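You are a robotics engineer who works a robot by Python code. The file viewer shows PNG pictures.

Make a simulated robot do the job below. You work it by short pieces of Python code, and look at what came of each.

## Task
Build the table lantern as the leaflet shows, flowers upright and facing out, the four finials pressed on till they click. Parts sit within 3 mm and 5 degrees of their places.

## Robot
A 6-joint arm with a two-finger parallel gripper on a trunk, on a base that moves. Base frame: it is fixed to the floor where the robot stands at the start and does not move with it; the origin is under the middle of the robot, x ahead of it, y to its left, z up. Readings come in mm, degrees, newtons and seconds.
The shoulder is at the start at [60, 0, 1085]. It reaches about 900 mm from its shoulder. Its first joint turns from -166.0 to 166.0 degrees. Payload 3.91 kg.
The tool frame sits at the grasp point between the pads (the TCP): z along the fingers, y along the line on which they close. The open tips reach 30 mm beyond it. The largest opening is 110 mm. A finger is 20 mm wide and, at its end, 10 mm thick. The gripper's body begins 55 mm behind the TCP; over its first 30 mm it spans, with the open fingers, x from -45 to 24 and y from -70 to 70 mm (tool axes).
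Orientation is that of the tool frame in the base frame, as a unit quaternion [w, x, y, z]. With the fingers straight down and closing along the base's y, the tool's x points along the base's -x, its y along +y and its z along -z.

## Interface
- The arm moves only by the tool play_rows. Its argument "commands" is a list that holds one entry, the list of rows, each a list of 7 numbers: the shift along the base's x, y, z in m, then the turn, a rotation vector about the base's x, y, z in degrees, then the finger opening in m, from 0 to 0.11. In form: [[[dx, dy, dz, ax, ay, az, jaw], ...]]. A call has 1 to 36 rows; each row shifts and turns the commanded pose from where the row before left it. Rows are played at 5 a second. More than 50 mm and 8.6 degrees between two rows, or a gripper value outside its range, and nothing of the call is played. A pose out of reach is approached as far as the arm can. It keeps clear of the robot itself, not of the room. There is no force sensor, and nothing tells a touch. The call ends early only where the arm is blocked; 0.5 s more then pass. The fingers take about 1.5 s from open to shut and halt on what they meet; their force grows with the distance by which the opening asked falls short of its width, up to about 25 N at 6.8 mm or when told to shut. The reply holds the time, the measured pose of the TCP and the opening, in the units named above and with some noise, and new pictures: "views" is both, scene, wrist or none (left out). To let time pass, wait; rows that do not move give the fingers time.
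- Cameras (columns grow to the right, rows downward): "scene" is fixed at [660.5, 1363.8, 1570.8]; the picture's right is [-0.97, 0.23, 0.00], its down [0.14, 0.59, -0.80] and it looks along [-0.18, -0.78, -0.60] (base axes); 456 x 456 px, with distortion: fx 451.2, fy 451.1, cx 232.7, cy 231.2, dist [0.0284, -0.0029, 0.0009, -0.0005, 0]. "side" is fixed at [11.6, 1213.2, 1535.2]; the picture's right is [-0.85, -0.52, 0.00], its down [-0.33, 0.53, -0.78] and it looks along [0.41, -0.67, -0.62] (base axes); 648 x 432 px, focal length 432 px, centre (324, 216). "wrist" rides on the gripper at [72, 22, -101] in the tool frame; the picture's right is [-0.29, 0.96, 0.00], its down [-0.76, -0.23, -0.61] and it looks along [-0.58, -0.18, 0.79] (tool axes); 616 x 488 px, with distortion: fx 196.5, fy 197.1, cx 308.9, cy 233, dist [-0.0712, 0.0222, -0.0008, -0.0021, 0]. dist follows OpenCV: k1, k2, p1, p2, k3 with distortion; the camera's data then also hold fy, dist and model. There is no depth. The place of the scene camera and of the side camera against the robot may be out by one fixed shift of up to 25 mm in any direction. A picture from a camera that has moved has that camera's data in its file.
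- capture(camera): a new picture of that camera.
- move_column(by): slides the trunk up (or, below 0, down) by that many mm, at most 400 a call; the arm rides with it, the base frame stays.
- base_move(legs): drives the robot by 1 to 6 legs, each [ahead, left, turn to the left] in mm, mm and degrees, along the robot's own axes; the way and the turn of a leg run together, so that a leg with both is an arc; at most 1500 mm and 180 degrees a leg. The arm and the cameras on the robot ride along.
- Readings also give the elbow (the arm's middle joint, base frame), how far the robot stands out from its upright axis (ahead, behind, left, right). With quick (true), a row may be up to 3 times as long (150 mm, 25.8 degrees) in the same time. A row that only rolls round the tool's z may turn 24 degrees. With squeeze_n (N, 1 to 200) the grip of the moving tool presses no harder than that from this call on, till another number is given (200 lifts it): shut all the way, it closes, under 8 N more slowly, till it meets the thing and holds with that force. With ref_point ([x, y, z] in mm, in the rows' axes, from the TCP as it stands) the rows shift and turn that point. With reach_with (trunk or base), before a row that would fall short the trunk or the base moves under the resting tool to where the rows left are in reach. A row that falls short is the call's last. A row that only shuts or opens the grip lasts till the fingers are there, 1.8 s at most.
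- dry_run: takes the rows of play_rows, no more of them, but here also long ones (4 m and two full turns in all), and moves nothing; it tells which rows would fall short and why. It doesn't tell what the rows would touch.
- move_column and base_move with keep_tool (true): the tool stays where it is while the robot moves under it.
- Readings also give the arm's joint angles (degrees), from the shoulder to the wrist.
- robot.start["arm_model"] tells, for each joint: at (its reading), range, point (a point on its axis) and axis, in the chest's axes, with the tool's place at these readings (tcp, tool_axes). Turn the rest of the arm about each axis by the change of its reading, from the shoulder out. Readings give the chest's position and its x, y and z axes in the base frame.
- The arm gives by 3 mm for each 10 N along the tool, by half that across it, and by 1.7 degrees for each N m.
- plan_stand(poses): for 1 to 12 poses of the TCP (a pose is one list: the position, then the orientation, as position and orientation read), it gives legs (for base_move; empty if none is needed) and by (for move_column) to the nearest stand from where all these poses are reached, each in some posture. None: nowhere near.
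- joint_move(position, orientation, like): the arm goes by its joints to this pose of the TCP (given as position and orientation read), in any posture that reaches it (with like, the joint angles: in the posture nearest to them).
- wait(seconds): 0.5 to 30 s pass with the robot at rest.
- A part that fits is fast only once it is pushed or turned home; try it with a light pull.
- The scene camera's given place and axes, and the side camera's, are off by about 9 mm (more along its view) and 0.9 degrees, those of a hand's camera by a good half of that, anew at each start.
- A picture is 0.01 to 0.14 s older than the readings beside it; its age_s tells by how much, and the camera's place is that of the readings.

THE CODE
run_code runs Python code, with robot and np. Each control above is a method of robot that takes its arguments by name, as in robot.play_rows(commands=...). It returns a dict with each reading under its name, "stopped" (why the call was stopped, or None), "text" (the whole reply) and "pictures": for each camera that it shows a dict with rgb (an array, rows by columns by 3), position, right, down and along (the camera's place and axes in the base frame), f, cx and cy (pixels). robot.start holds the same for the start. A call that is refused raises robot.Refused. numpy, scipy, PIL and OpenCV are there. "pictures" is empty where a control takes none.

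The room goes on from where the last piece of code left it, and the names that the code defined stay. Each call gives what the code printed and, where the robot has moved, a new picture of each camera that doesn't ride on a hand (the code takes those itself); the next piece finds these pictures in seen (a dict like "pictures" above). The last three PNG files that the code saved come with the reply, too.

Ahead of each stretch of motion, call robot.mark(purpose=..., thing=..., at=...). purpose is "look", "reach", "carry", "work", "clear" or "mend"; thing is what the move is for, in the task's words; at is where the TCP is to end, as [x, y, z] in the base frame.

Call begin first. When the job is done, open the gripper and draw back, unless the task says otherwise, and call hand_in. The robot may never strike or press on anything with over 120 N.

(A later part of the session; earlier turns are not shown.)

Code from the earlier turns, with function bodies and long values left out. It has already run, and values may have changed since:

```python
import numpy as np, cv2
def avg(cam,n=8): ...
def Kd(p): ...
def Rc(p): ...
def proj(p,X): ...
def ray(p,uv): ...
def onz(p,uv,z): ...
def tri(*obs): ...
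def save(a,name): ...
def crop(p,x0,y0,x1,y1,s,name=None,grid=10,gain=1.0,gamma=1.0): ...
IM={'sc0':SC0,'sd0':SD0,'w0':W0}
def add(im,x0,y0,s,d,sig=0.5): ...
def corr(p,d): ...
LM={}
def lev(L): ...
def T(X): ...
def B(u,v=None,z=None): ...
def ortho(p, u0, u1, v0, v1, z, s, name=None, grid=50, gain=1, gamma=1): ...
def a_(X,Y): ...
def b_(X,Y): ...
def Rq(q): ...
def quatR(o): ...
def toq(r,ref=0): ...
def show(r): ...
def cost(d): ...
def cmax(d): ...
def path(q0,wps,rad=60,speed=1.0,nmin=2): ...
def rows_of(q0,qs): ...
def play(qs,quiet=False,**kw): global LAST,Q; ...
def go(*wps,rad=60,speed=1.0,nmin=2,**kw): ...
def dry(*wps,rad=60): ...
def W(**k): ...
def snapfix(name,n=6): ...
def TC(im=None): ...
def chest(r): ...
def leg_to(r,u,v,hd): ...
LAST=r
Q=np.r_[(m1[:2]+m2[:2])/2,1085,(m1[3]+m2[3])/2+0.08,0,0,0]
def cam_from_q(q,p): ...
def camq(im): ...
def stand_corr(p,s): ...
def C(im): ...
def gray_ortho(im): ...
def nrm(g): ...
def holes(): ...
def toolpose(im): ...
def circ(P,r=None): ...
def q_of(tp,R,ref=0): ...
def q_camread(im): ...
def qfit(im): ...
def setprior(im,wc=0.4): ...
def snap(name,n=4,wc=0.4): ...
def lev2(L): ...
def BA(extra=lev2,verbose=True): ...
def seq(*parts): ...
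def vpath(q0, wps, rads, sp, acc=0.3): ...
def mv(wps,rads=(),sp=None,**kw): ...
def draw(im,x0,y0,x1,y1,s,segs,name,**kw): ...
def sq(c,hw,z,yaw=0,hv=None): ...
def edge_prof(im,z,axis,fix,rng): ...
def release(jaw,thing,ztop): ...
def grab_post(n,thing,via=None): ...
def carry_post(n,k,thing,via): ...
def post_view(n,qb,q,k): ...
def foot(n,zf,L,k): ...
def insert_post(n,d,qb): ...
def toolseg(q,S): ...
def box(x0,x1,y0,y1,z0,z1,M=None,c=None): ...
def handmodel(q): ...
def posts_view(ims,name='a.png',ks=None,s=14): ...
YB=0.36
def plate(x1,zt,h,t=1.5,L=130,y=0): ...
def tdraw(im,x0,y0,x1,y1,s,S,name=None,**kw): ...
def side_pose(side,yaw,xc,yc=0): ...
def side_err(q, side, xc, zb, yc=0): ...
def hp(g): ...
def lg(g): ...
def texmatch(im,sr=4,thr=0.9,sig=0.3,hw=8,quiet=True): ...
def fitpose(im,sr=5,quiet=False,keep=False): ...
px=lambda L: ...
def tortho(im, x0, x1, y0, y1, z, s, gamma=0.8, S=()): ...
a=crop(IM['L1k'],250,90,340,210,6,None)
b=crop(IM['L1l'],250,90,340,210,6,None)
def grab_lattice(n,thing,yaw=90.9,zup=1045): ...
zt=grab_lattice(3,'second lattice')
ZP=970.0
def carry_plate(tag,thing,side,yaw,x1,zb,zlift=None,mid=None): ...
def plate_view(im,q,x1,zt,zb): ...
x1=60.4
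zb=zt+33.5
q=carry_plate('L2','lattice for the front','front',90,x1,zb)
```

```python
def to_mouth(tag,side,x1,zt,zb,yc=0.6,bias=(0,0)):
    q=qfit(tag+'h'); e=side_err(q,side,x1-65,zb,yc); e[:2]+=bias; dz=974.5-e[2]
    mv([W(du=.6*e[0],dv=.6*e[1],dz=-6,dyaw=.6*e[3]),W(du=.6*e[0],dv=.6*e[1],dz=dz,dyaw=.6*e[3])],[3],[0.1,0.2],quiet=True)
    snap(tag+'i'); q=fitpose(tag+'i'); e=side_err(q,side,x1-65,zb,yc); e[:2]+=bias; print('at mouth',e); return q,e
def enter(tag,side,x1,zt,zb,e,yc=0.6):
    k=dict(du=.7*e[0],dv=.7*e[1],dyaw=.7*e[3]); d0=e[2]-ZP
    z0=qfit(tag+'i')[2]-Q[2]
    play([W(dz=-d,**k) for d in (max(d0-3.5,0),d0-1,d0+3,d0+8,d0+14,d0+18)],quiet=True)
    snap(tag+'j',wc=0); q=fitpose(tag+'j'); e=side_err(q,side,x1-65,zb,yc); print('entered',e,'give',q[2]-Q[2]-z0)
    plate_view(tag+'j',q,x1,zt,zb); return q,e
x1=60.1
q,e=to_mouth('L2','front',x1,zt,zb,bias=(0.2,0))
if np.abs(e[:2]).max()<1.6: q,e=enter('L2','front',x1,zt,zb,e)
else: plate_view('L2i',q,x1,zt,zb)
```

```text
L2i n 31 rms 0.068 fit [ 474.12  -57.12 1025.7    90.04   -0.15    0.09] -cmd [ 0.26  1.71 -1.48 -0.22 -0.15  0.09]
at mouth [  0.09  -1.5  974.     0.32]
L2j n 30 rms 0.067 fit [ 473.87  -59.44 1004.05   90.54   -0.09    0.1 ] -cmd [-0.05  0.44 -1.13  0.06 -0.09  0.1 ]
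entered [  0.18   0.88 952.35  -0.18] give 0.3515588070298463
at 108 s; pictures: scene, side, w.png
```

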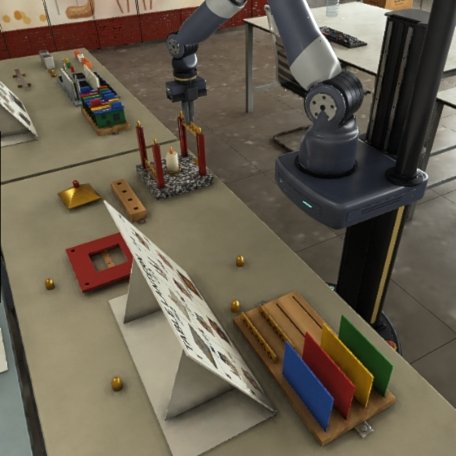

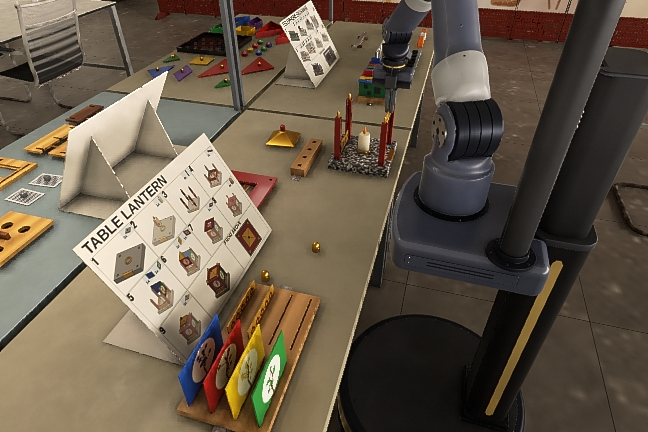

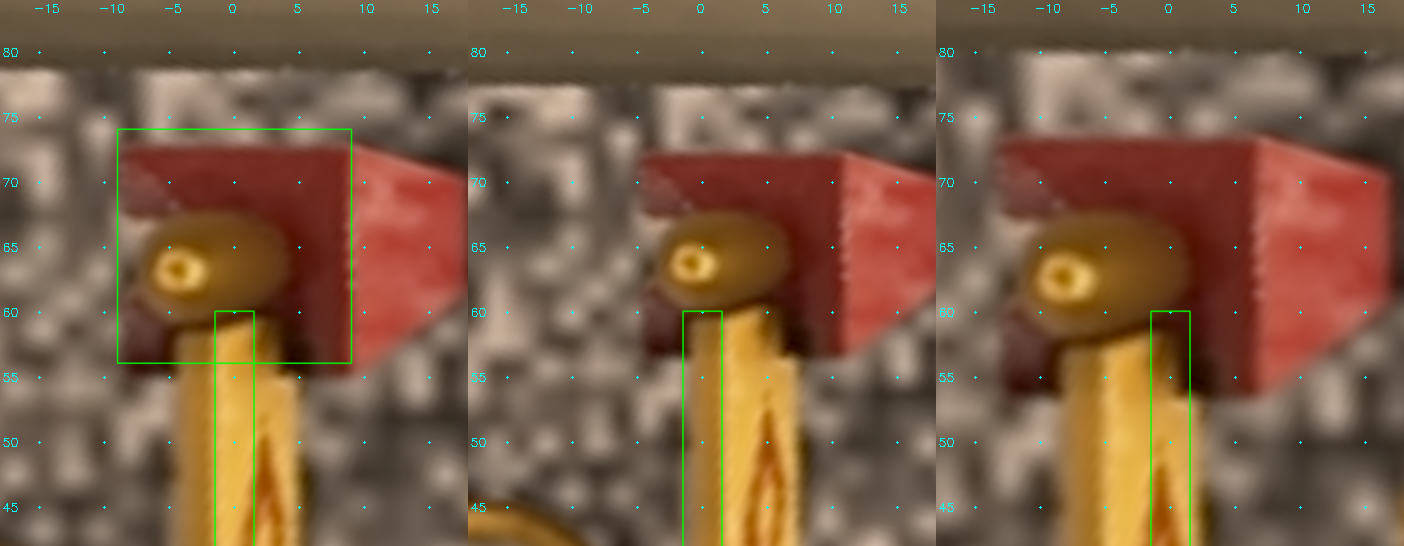

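```python
def slide(tag,e,zrest,press=0.3):
    robot.mark(purpose='carry',thing=THING,at=B(Q[0],Q[1],zrest).tolist())
    k=dict(du=.5*e[0],dv=.5*e[1])
    mv([W(z=zrest+14,**k),W(z=zrest-press,**k)],[1],[0.4,0.1],quiet=True)
    snap(tag+'k',wc=0); q=fitpose(tag+'k'); print('rest',q[2],'expected',zrest); return q
THING='lattice for the front'
q=slide('L2',e,830.3+zb)
a=crop(IM['L2j'],250,90,340,210,6,None);b=crop(IM['L2k'],250,90,340,210,6,None); save(np.hstack([a,b]),'w.png')
```

```text
L2k too few 0
rest 882.519940855415 expected 882.0132203186546
at 111 s; pictures: scene, side, w.png
```

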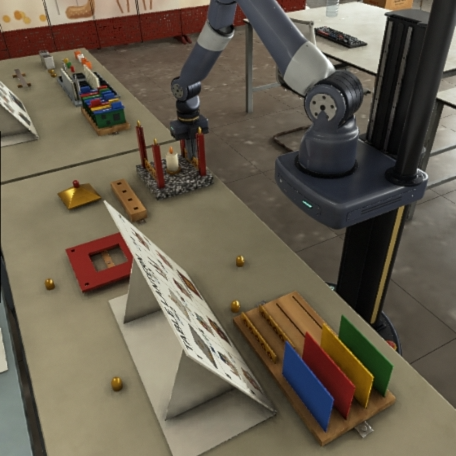

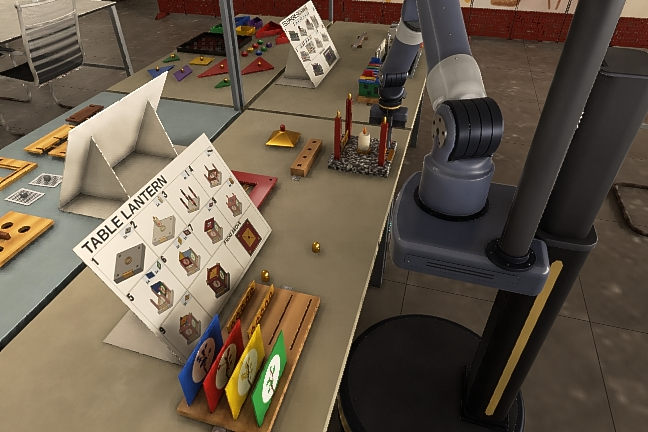

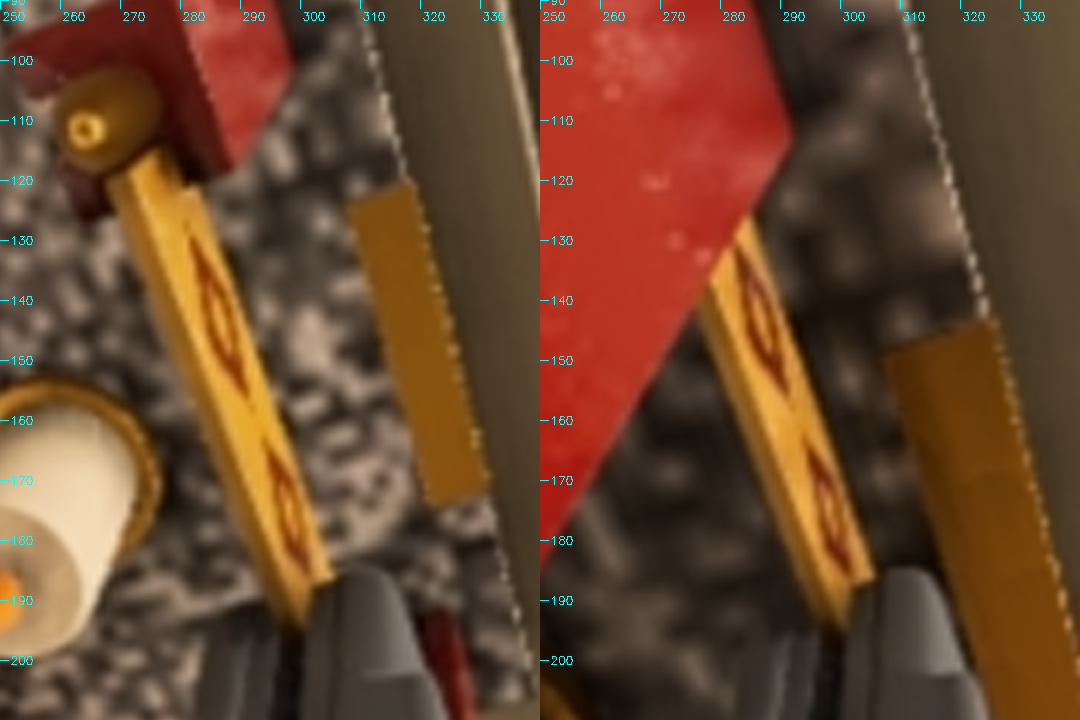

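```python
release(20,'front lattice',1040)
zt=grab_lattice(2,'third lattice'); print(zt)
```

```text
n 30 cmd [606.  643.2 858.   90.9   0.    0.   20. ] err [-0.9  -1.79 -3.6  -0.12  0.27 -0.21] gap 19.9 J [-41.2, 58.3, 0.0, 89.5, -0.4, 32.1, -49.7] trunk 5.0 stop None
[605.34 642.33 854.82  90.8    0.19  -0.2 ]
17.522716523434383
at 119 s; pictures: scene, side, w.png
```

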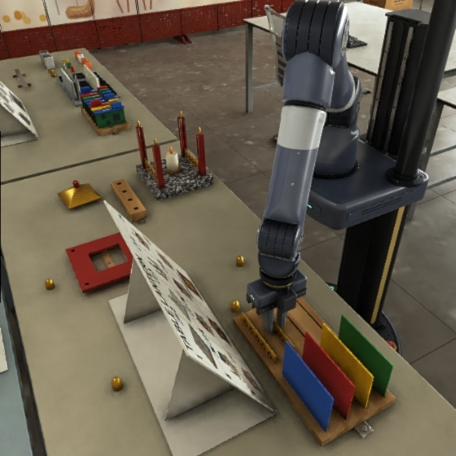

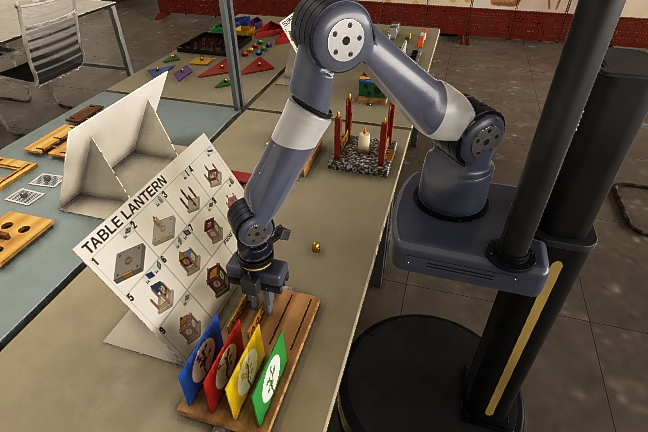

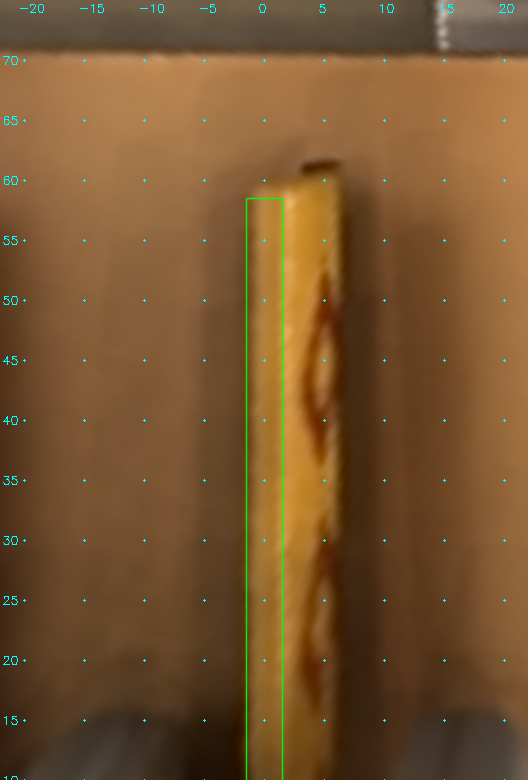

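```python
x1=59.3; zb=zt+33.5; THING='lattice for the right side'
q=carry_plate('L3',THING,'right',0,x1,zb); plate_view('L3h',q,x1,zt,zb)
```

```text
gap 2.0
n 27 cmd [ 537.6 -123.  1053.     0.4    0.     0.     0. ] err [-1.08  0.02 -3.42 -0.19  0.24 -0.08] gap 2.0 J [59.6, 47.0, 0.0, 66.0, -0.3, 67.0, -60.0] trunk 5.0 stop None
L3h n 62 rms 0.041 fit [ 536.32 -122.7  1051.12    0.23    0.19   -0.02] -cmd [-1.31  0.28 -1.9  -0.13  0.19 -0.02]
err [   1.48   -0.25 1000.08    0.13]
at 126 s; pictures: scene, side, w.png
```

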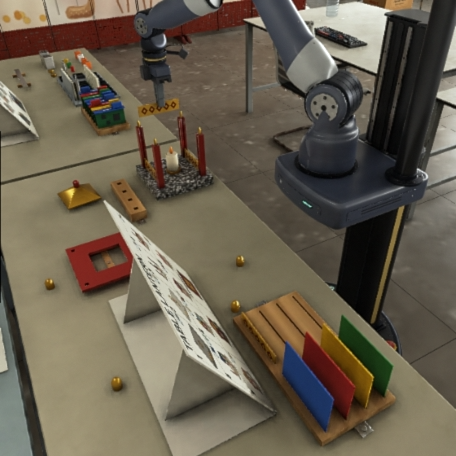

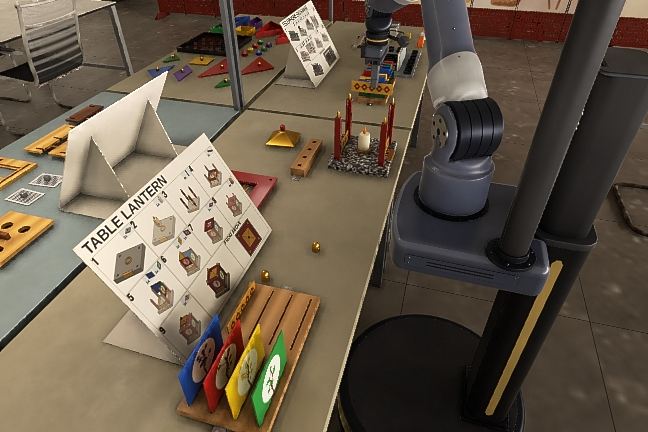

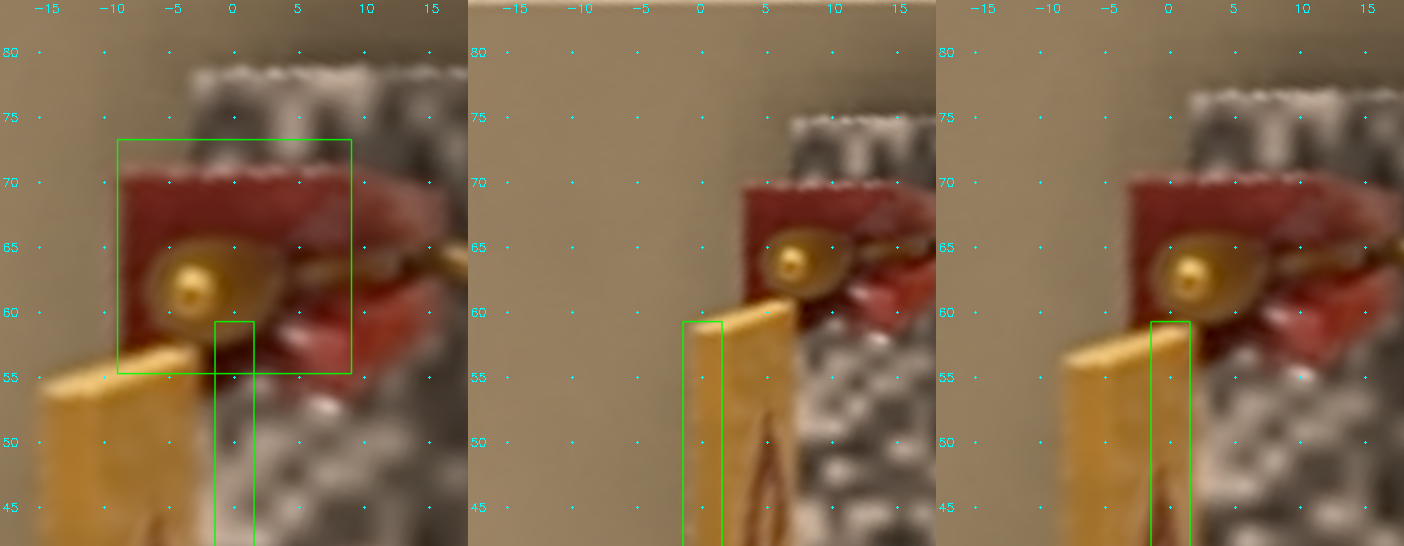

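```python
q,e=to_mouth('L3','right',x1,zt,zb,yc=0.4,bias=(0.4,0))
if np.abs(e[:2]).max()<1.6: q,e=enter('L3','right',x1,zt,zb,e,yc=0.4)
else: plate_view('L3i',q,x1,zt,zb)
```

```text
L3i n 55 rms 0.043 fit [ 538.38 -122.21 1026.47    0.24    0.2    -0.02] -cmd [-0.38  1.16 -0.97 -0.2   0.2  -0.02]
at mouth [ -0.16  -1.14 975.43   0.12]
L3j n 55 rms 0.076 fit [ 538.33 -122.67 1002.4     0.25    0.23   -0.04] -cmd [-0.32  1.5  -1.62 -0.27  0.23 -0.04]
entered [ -0.49  -0.66 951.35   0.11] give -0.6426477386706893
at 129 s; pictures: scene, side, w.png
```

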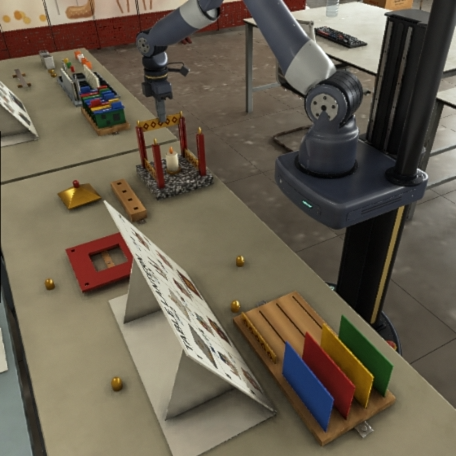

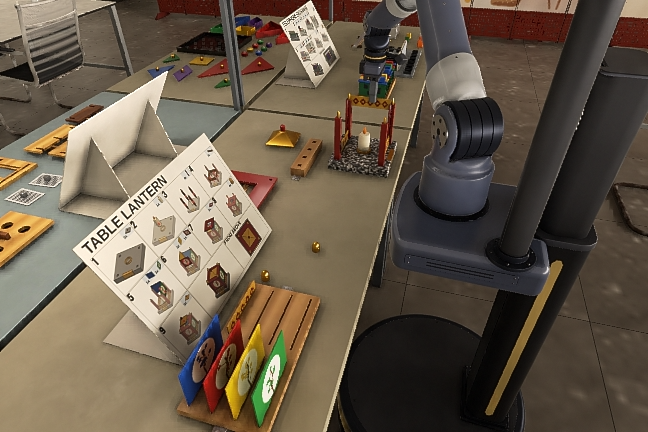

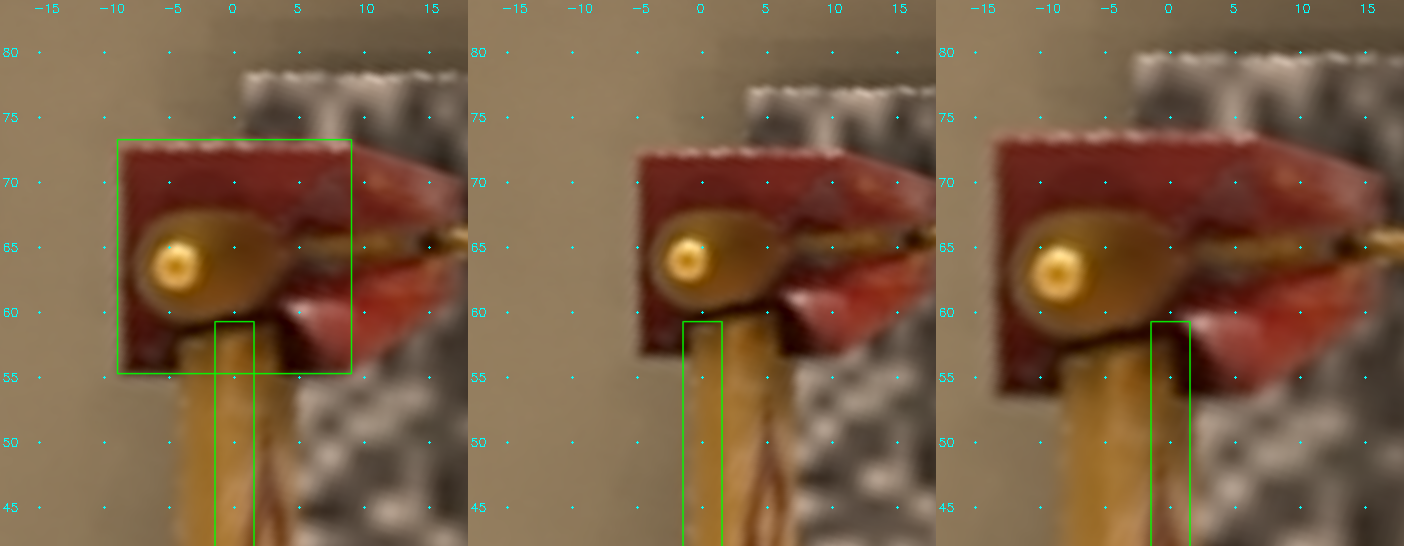

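```python
q=slide('L3',e,830.3+zb)
a=crop(IM['L3j'],250,90,340,210,6,None);b=crop(IM['L3k'],250,90,340,210,6,None); save(np.hstack([a,b]),'a.png')
if abs(q[2]-830.3-zb)<1.8:
    release(20,'right lattice',1040)
    zt=grab_lattice(1,'fourth lattice'); print(zt)
```

```text
L3k n 41 rms 0.126 fit [ 538.07 -123.85  881.87    0.24    0.24   -0.16] -cmd [-0.34  0.65  0.85 -0.29  0.24 -0.16]
rest 881.8725458224105 expected 881.3227165234343
n 32 cmd [649.8 643.1 858.   90.9   0.    0.   20. ] err [-0.19 -1.25 -3.9  -0.21 -0.07 -0.09] gap 19.9 J [-37.8, 61.0, 0.0, 82.0, -0.2, 36.7, -53.1] trunk 5.0 stop None
[649.64 642.65 854.08  90.65  -0.03  -0.14]
16.77904981060351
at 139 s; pictures: scene, side, a.png, w.png
```

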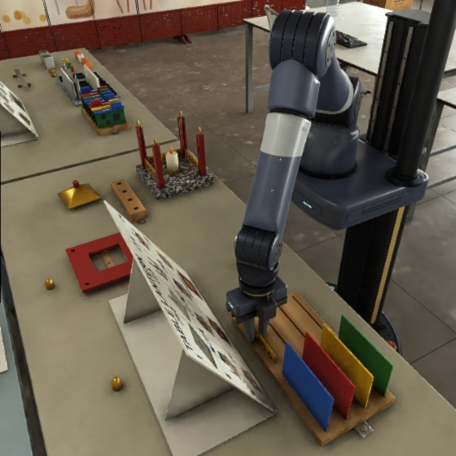

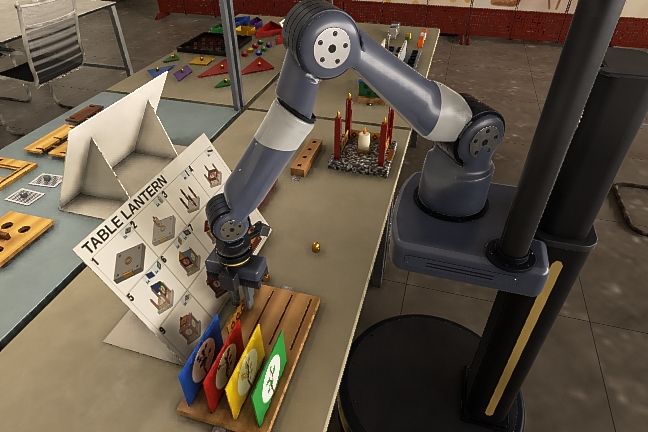

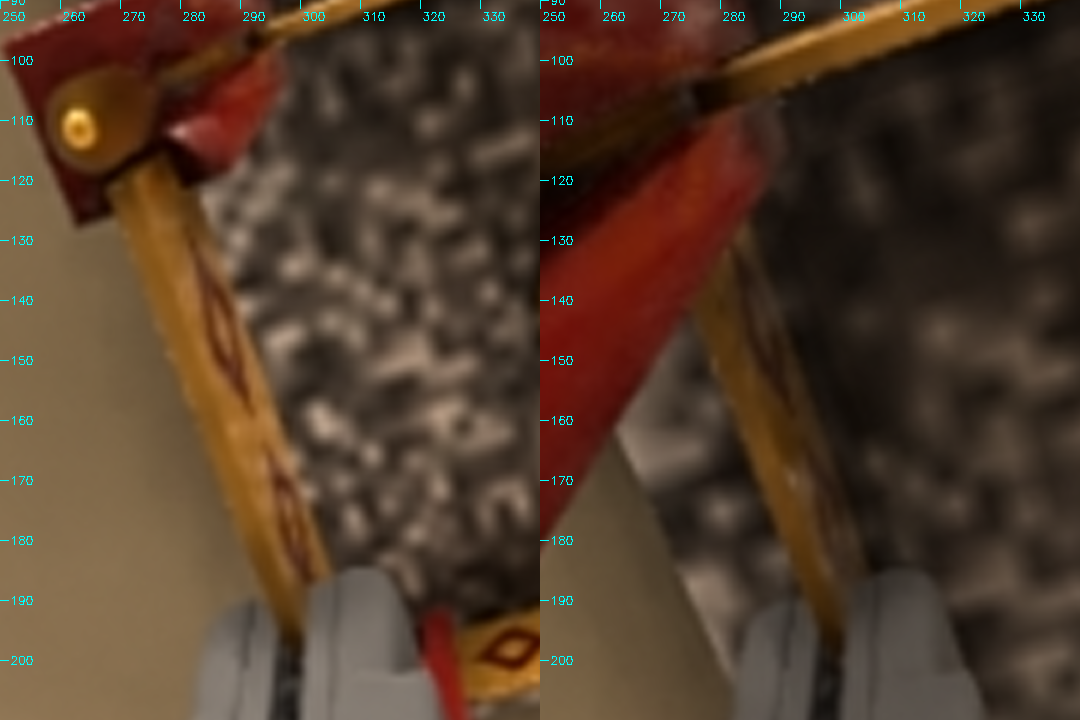

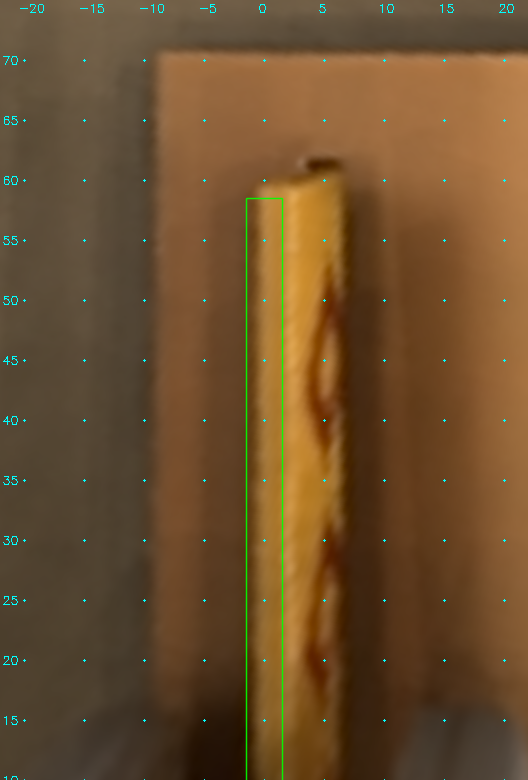

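```python
x1=59.6; zb=zt+33.7; THING='lattice for the left side'
q=carry_plate('L4',THING,'left',0,x1,zb); plate_view('L4h',q,x1,zt,zb)
```

```text
gap 2.0
n 24 cmd [ 537.3   16.5 1052.5    0.4    0.     0.     0. ] err [-1.1  -0.44 -2.68 -0.3   0.06 -0.45] gap 1.8 J [50.3, 32.2, 0.0, 92.1, -0.3, 55.5, -50.5] trunk 5.0 stop None
L4h n 30 rms 0.089 fit [ 537.15   16.26 1050.48    0.27    0.05   -0.21] -cmd [-0.17 -0.24 -2.   -0.09  0.05 -0.21]
err [   0.22    0.44 1000.      0.09]
at 146 s; pictures: scene, side, w.png
```

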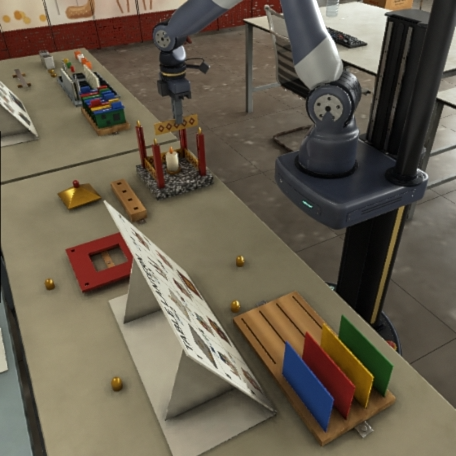

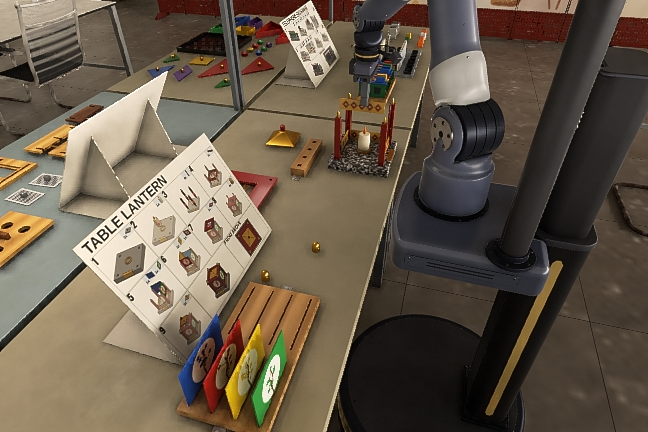

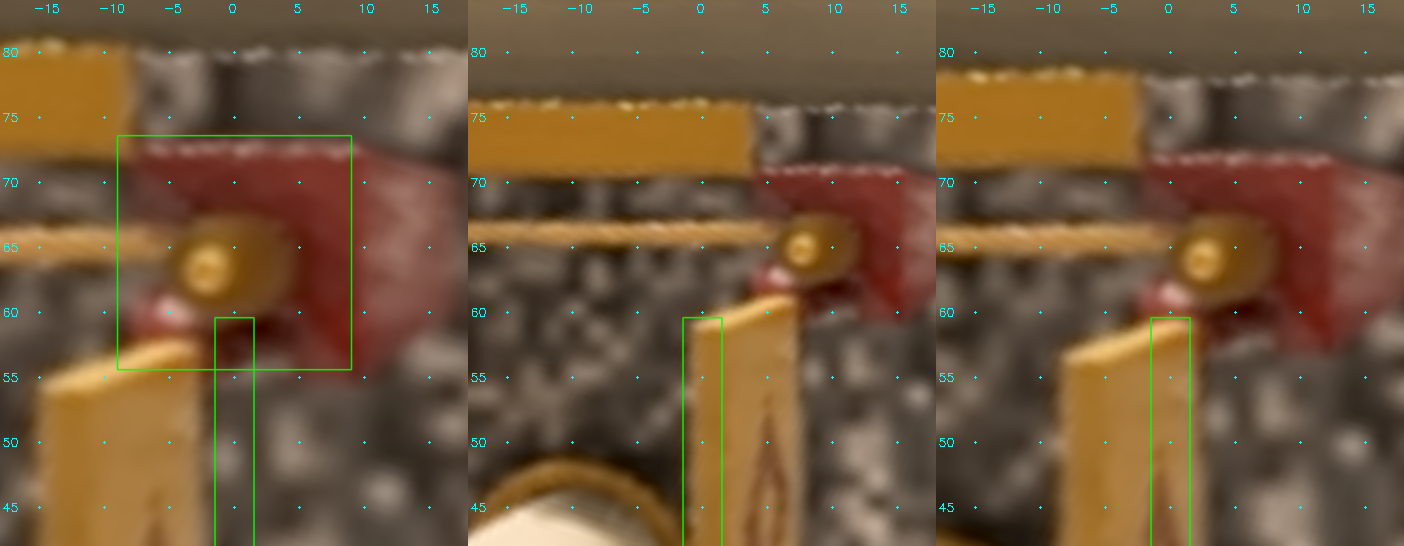

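```python
q,e=to_mouth('L4','left',x1,zt,zb,yc=0.6,bias=(0.3,0.3))
if np.abs(e[:2]).max()<1.6: q,e=enter('L4','left',x1,zt,zb,e,yc=0.6)
else: plate_view('L4i',q,x1,zt,zb)
```

```text
L4i n 27 rms 0.048 fit [ 538.33   16.9  1025.06    0.1     0.07   -0.19] -cmd [ 0.69  0.32 -1.93 -0.31  0.07 -0.19]
at mouth [ -0.65  -0.5  974.57   0.26]
L4j n 28 rms 0.048 fit [ 538.19   15.96 1001.78    0.6     0.15   -0.19] -cmd [ 1.   -0.27 -2.63  0.01  0.15 -0.19]
entered [ -0.73   0.09 951.28  -0.24] give -0.7095157494704836
at 149 s; pictures: scene, side, w.png
```

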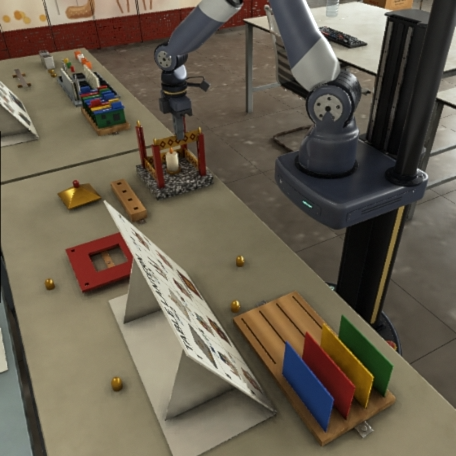

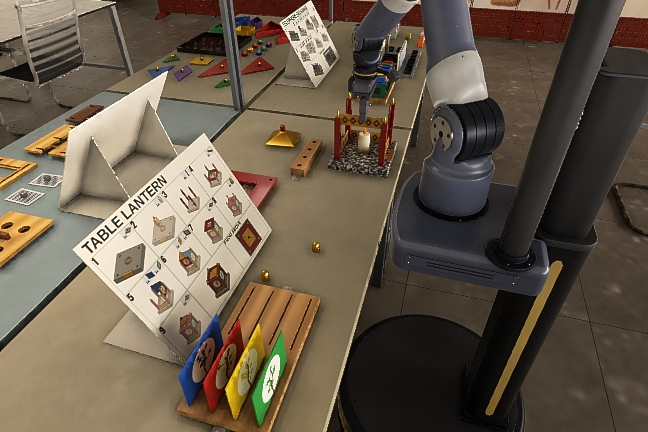

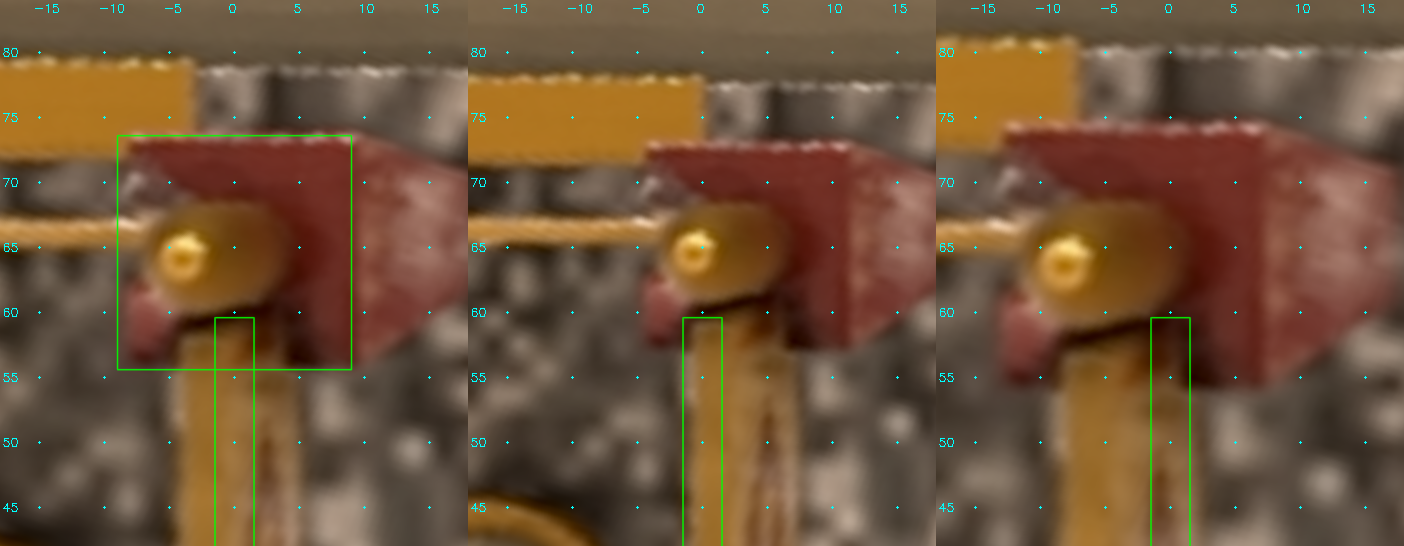

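```python
q=slide('L4',e,830.3+zb)
def face(p,P0,ex,ey,w,h,s,gamma=0.8):
    xx,yy=np.meshgrid(np.arange(int(w*s))/s,np.arange(int(h*s))/s)
    X=np.array(P0)+xx.reshape(-1,1)*np.array(ex)+yy.reshape(-1,1)*np.array(ey); uv=proj(p,B(X)).astype(np.float32)
    o=cv2.remap(p['rgb'].astype(np.float32),uv[:,0].reshape(xx.shape),uv[:,1].reshape(xx.shape),cv2.INTER_CUBIC)
    return (255*np.clip(o/255,0,1)**gamma).astype(np.uint8)
save(np.hstack([face(C('sd0'),[u,875,915],[0,-1,0],[0,0,-1],142,115,2.5) for u in (646,602,560,516.5)]),'a.png')
for n in ['bR','bL','bLb','rR','rL','rLb','yR','yL','yLb','gR','gL','gLb']: print(n,T(LM[n]))
if abs(q[2]-830.3-zb)<1.8: release(24,'left lattice',1040)
```

```text
L4k n 5 rms 0.218 fit [536.87  15.9  881.83   0.48   0.    -0.19] -cmd [ 0.05 -0.38  1.35 -0.11  0.   -0.19]
rest 881.8309324938889 expected 880.7790498106035
bR [646.26 739.72 909.54]
bL [645.71 870.58 909.75]
bLb [648.13 869.48 814.76]
rR [602.7  739.85 909.53]
rL [601.68 869.36 909.73]
rLb [604.16 869.91 815.91]
yR [563.21 738.94 909.88]
yL [563.32 869.63 909.78]
yLb [559.86 869.62 817.13]
gR [520.06 739.06 909.28]
gL [520.19 868.25 909.92]
gLb [515.78 868.75 816.36]
at 152 s; pictures: scene, side, a.png
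```

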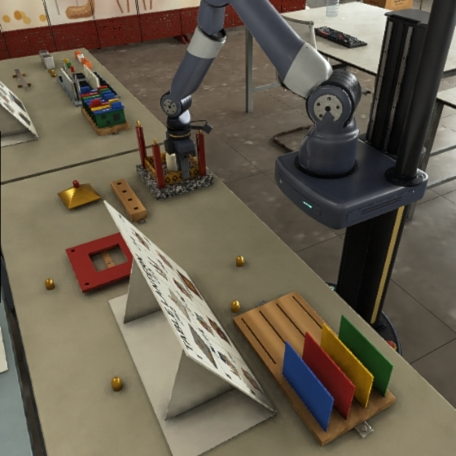

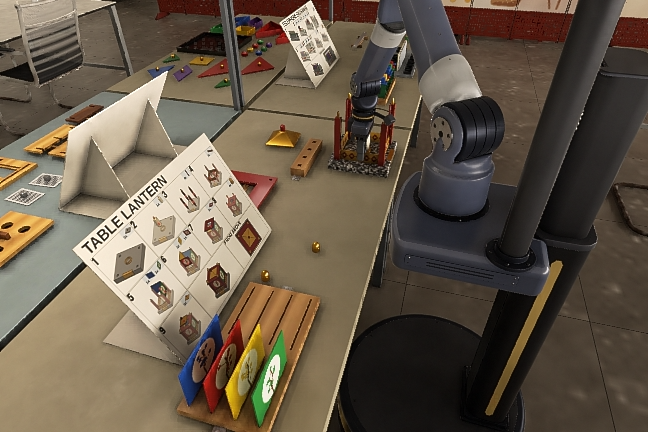

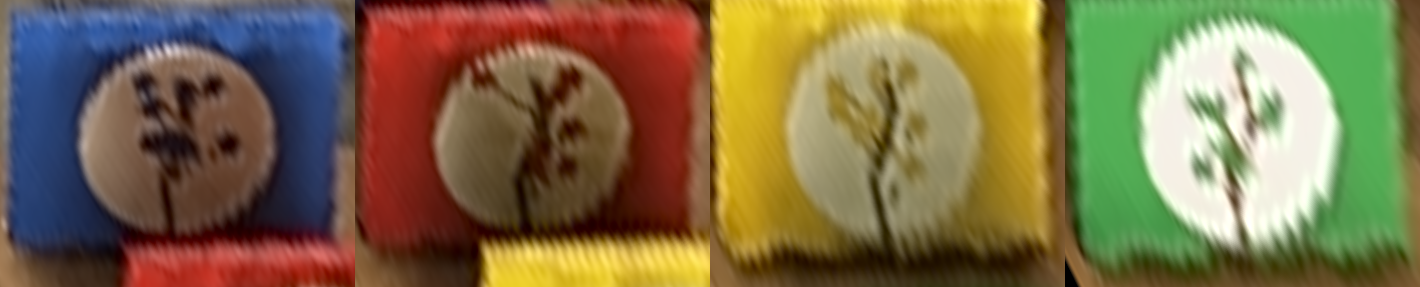

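```python
SLOT={'blue':647.7,'red':603.8,'yellow':559.7,'green':515.8}
def grab_panel(c,yaw,zup=1070,vert=28):
    sgn=1 if yaw>0 else -1
    tgt=[SLOT[c]+0.2,804.6-2.5*sgn+0.5,913.5,yaw,0,0,26]
    robot.mark(purpose='reach',thing=c+' panel',at=B(tgt[:3]).tolist())
    wps=[W(z=zup),[570,380,zup,Q[3]+(yaw-Q[3])*0.5,0,0,26],[tgt[0],tgt[1],1020,yaw,0,0,26],tgt]
    mv(wps,[(vert,50),150,(90,65)],[0.7,1,1,0.35])
    snap(c+'a',wc=0); print(qfit(c+'a'))
    zt=qfit(c+'a')[2]-909.6
    S=[[(10,-1.5),(62.5,-1.5),(62.5,1.5),(10,1.5)]]
    save(np.hstack([tortho(c+'a',10,75,-22,22,zt,11,S=S),tortho(c+'a',10,75,-22,22,zt+94.3,11,S=S)]),'w.png'); return zt
zt=grab_panel('blue',90.8); print(zt)
```

```text
n 31 cmd [647.9 802.6 913.5  90.8   0.    0.   26. ] err [ 0.15 -1.01 -3.5   0.05  0.09 -0.07] gap 25.1 J [-50.2, 66.4, 0.0, 55.2, -0.1, 58.3, -41.0] trunk 5.0 stop None
[647.96 802.58 909.85  90.79   0.09  -0.03]
0.2456535719833255
at 159 s; pictures: scene, side, w.png
```

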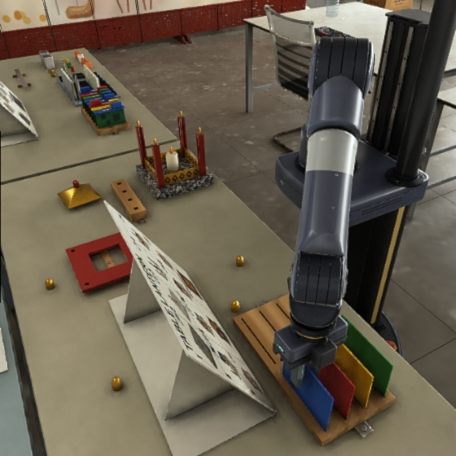

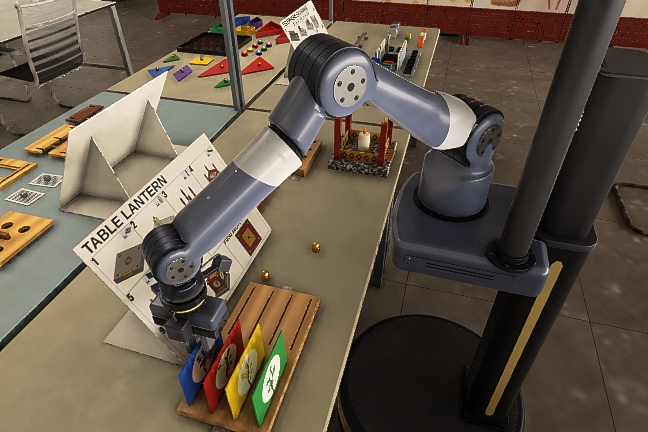

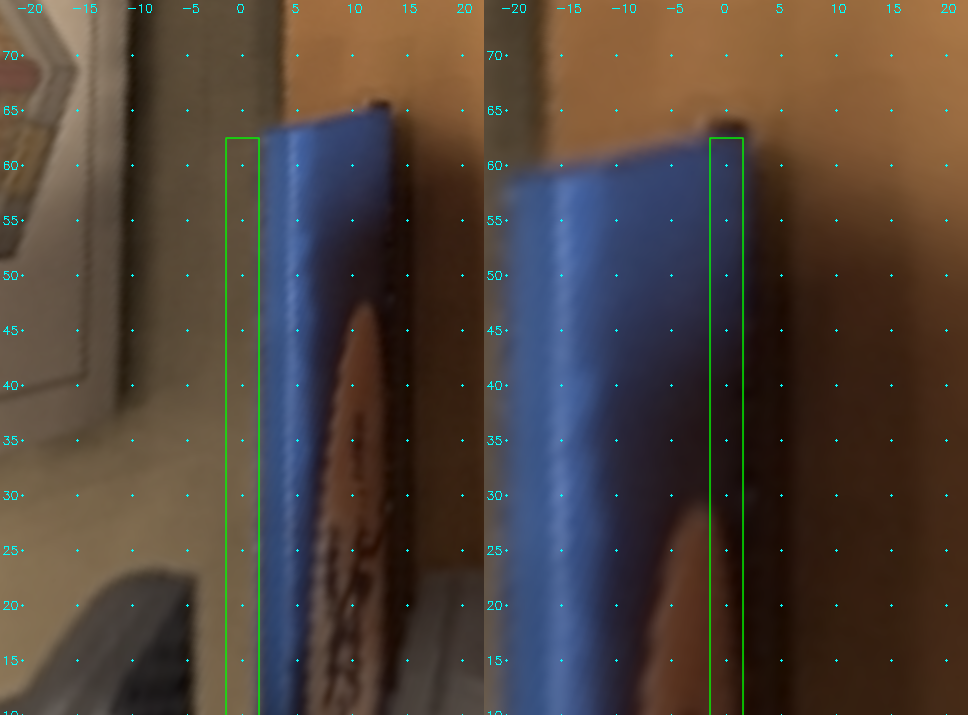

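```python
x1=63.2; zb=zt+106; THING='blue panel'
q=carry_plate('B',THING,'back',-90,x1,zb,zlift=1050,mid=[590,450,1125,25,0,0,0]); plate_view('Bh',q,x1,zt,zb)
snapfix('B',4); save(np.hstack([crop(IM['scB'],100,50,230,210,5,None,gamma=.8),crop(IM['sdB'],290,30,420,190,5,None,gamma=.8)]),'a.png')
```

```text
gap 2.5
n 34 cmd [ 612.7  -51.  1108.2  -89.6    0.     0.     0. ] err [ 1.44  0.95 -3.45  0.01  0.02 -0.16] gap 2.0 J [48.3, 41.1, 0.0, 66.2, -0.1, 72.7, 41.0] trunk 5.0 stop None
Bh n 24 rms 0.075 fit [ 612.71  -49.09 1105.15  -89.65    0.02   -0.05] -cmd [-0.02  1.92 -3.09 -0.01  0.02 -0.05]
err [  0.12  -1.97 998.91   0.01]
at 168 s; pictures: scene, side, w.png, a.png
```

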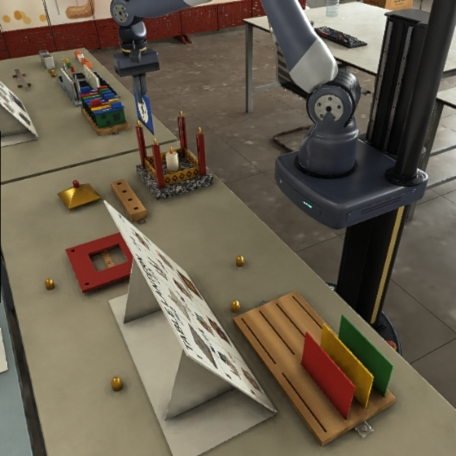

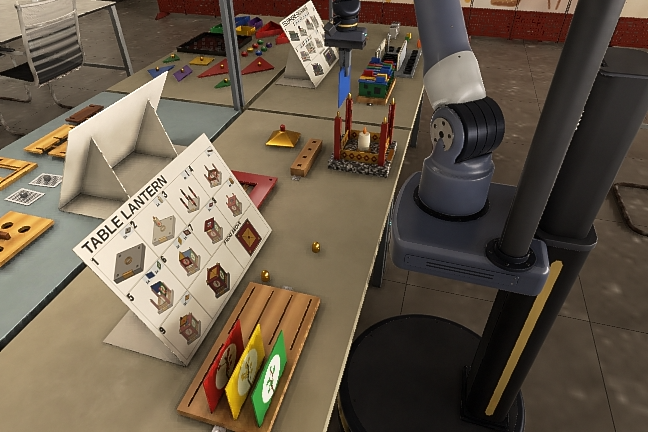

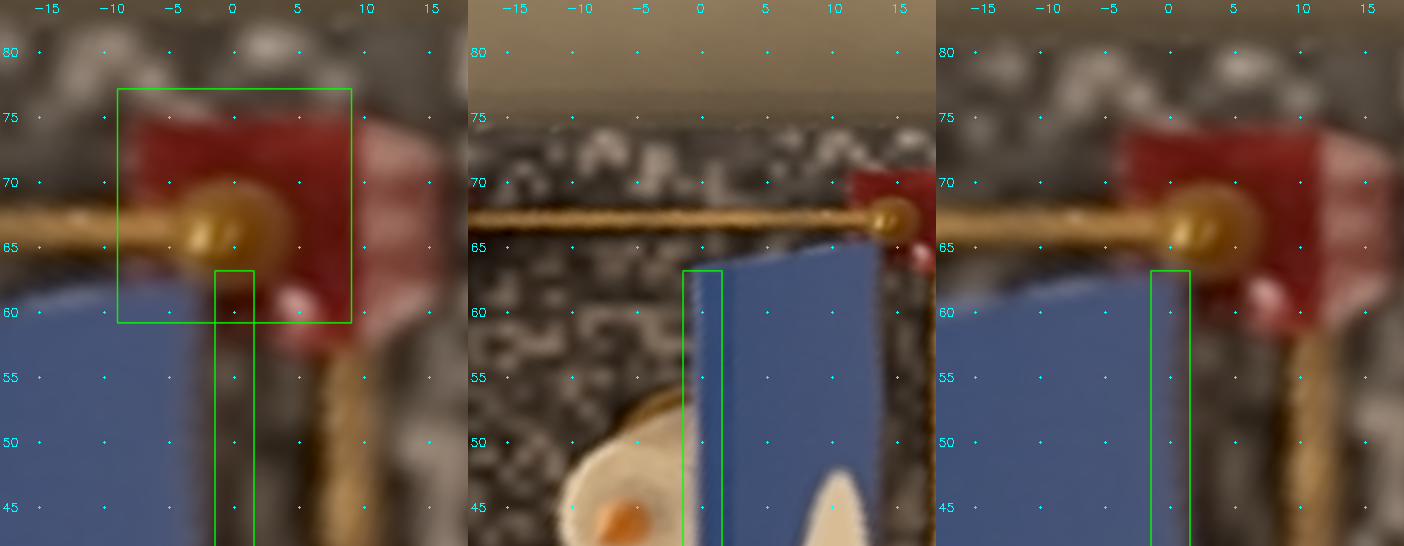

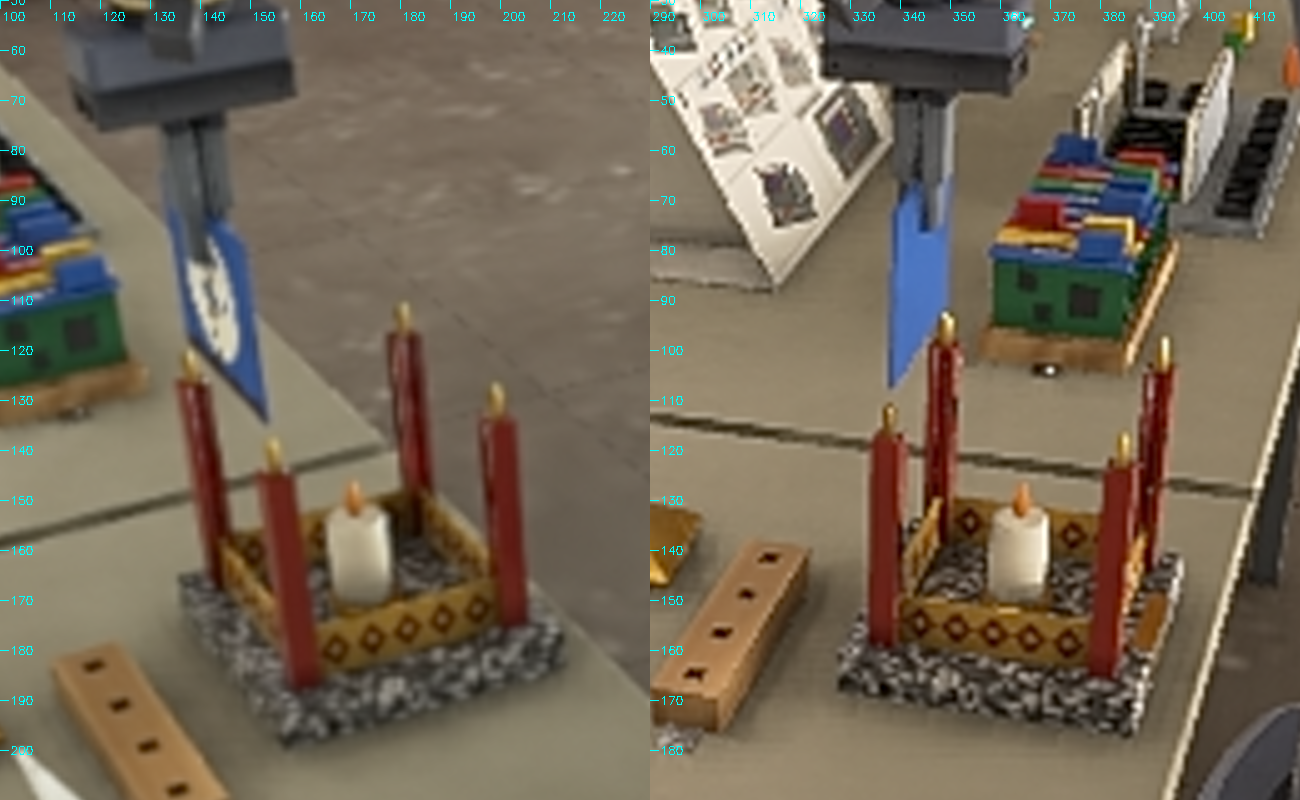

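```python
x1=63.0
q,e=to_mouth('B','back',x1,zt,zb,yc=-0.3,bias=(0.4,0)); plate_view('Bi',q,x1,zt,zb)
```

```text
Bi n 24 rms 0.082 fit [ 611.86  -51.32 1081.94  -89.66    0.     -0.08] -cmd [-1.36  0.75 -1.9  -0.03  0.   -0.08]
at mouth [  1.72   0.51 975.7    0.02]
at 169 s; pictures: scene, side, w.png
```

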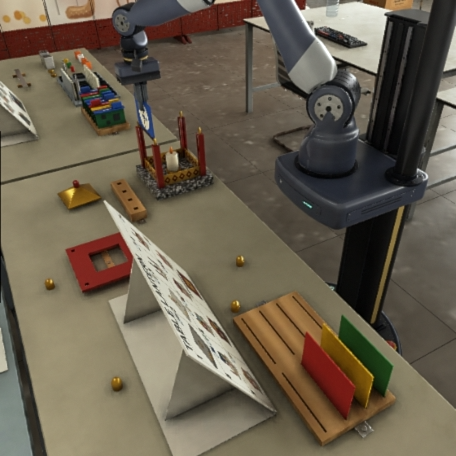

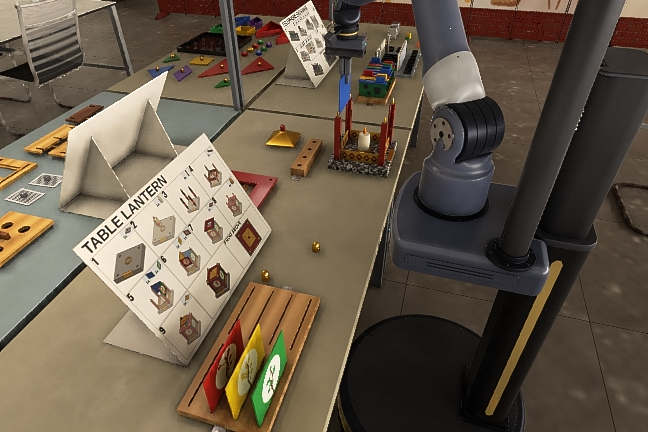

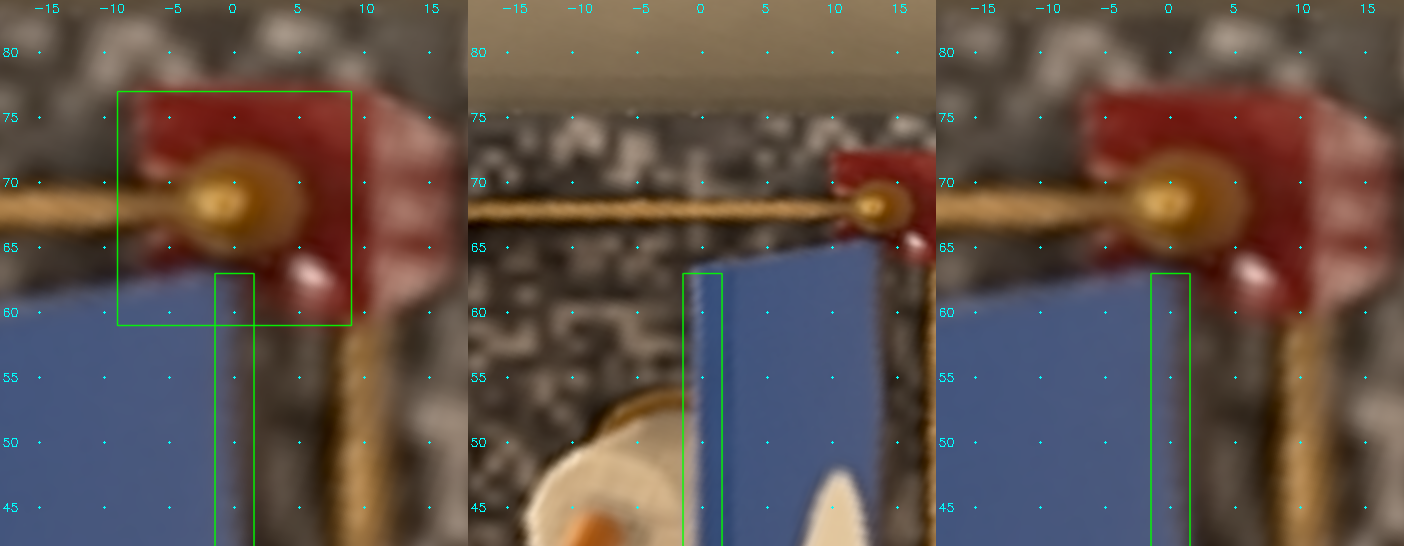

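```python
e[:2]=[2.0,0.2]
q,e=enter('B','back',x1,zt,zb,e,yc=-0.3)
```

```text
Bj n 24 rms 0.071 fit [ 614.17  -50.98 1057.54  -89.65    0.     -0.11] -cmd [-0.45  0.96 -2.61 -0.04  0.   -0.11]
entered [ -0.95   0.16 951.29   0.01] give -0.709544620087172
at 171 s; pictures: scene, side, w.png
```

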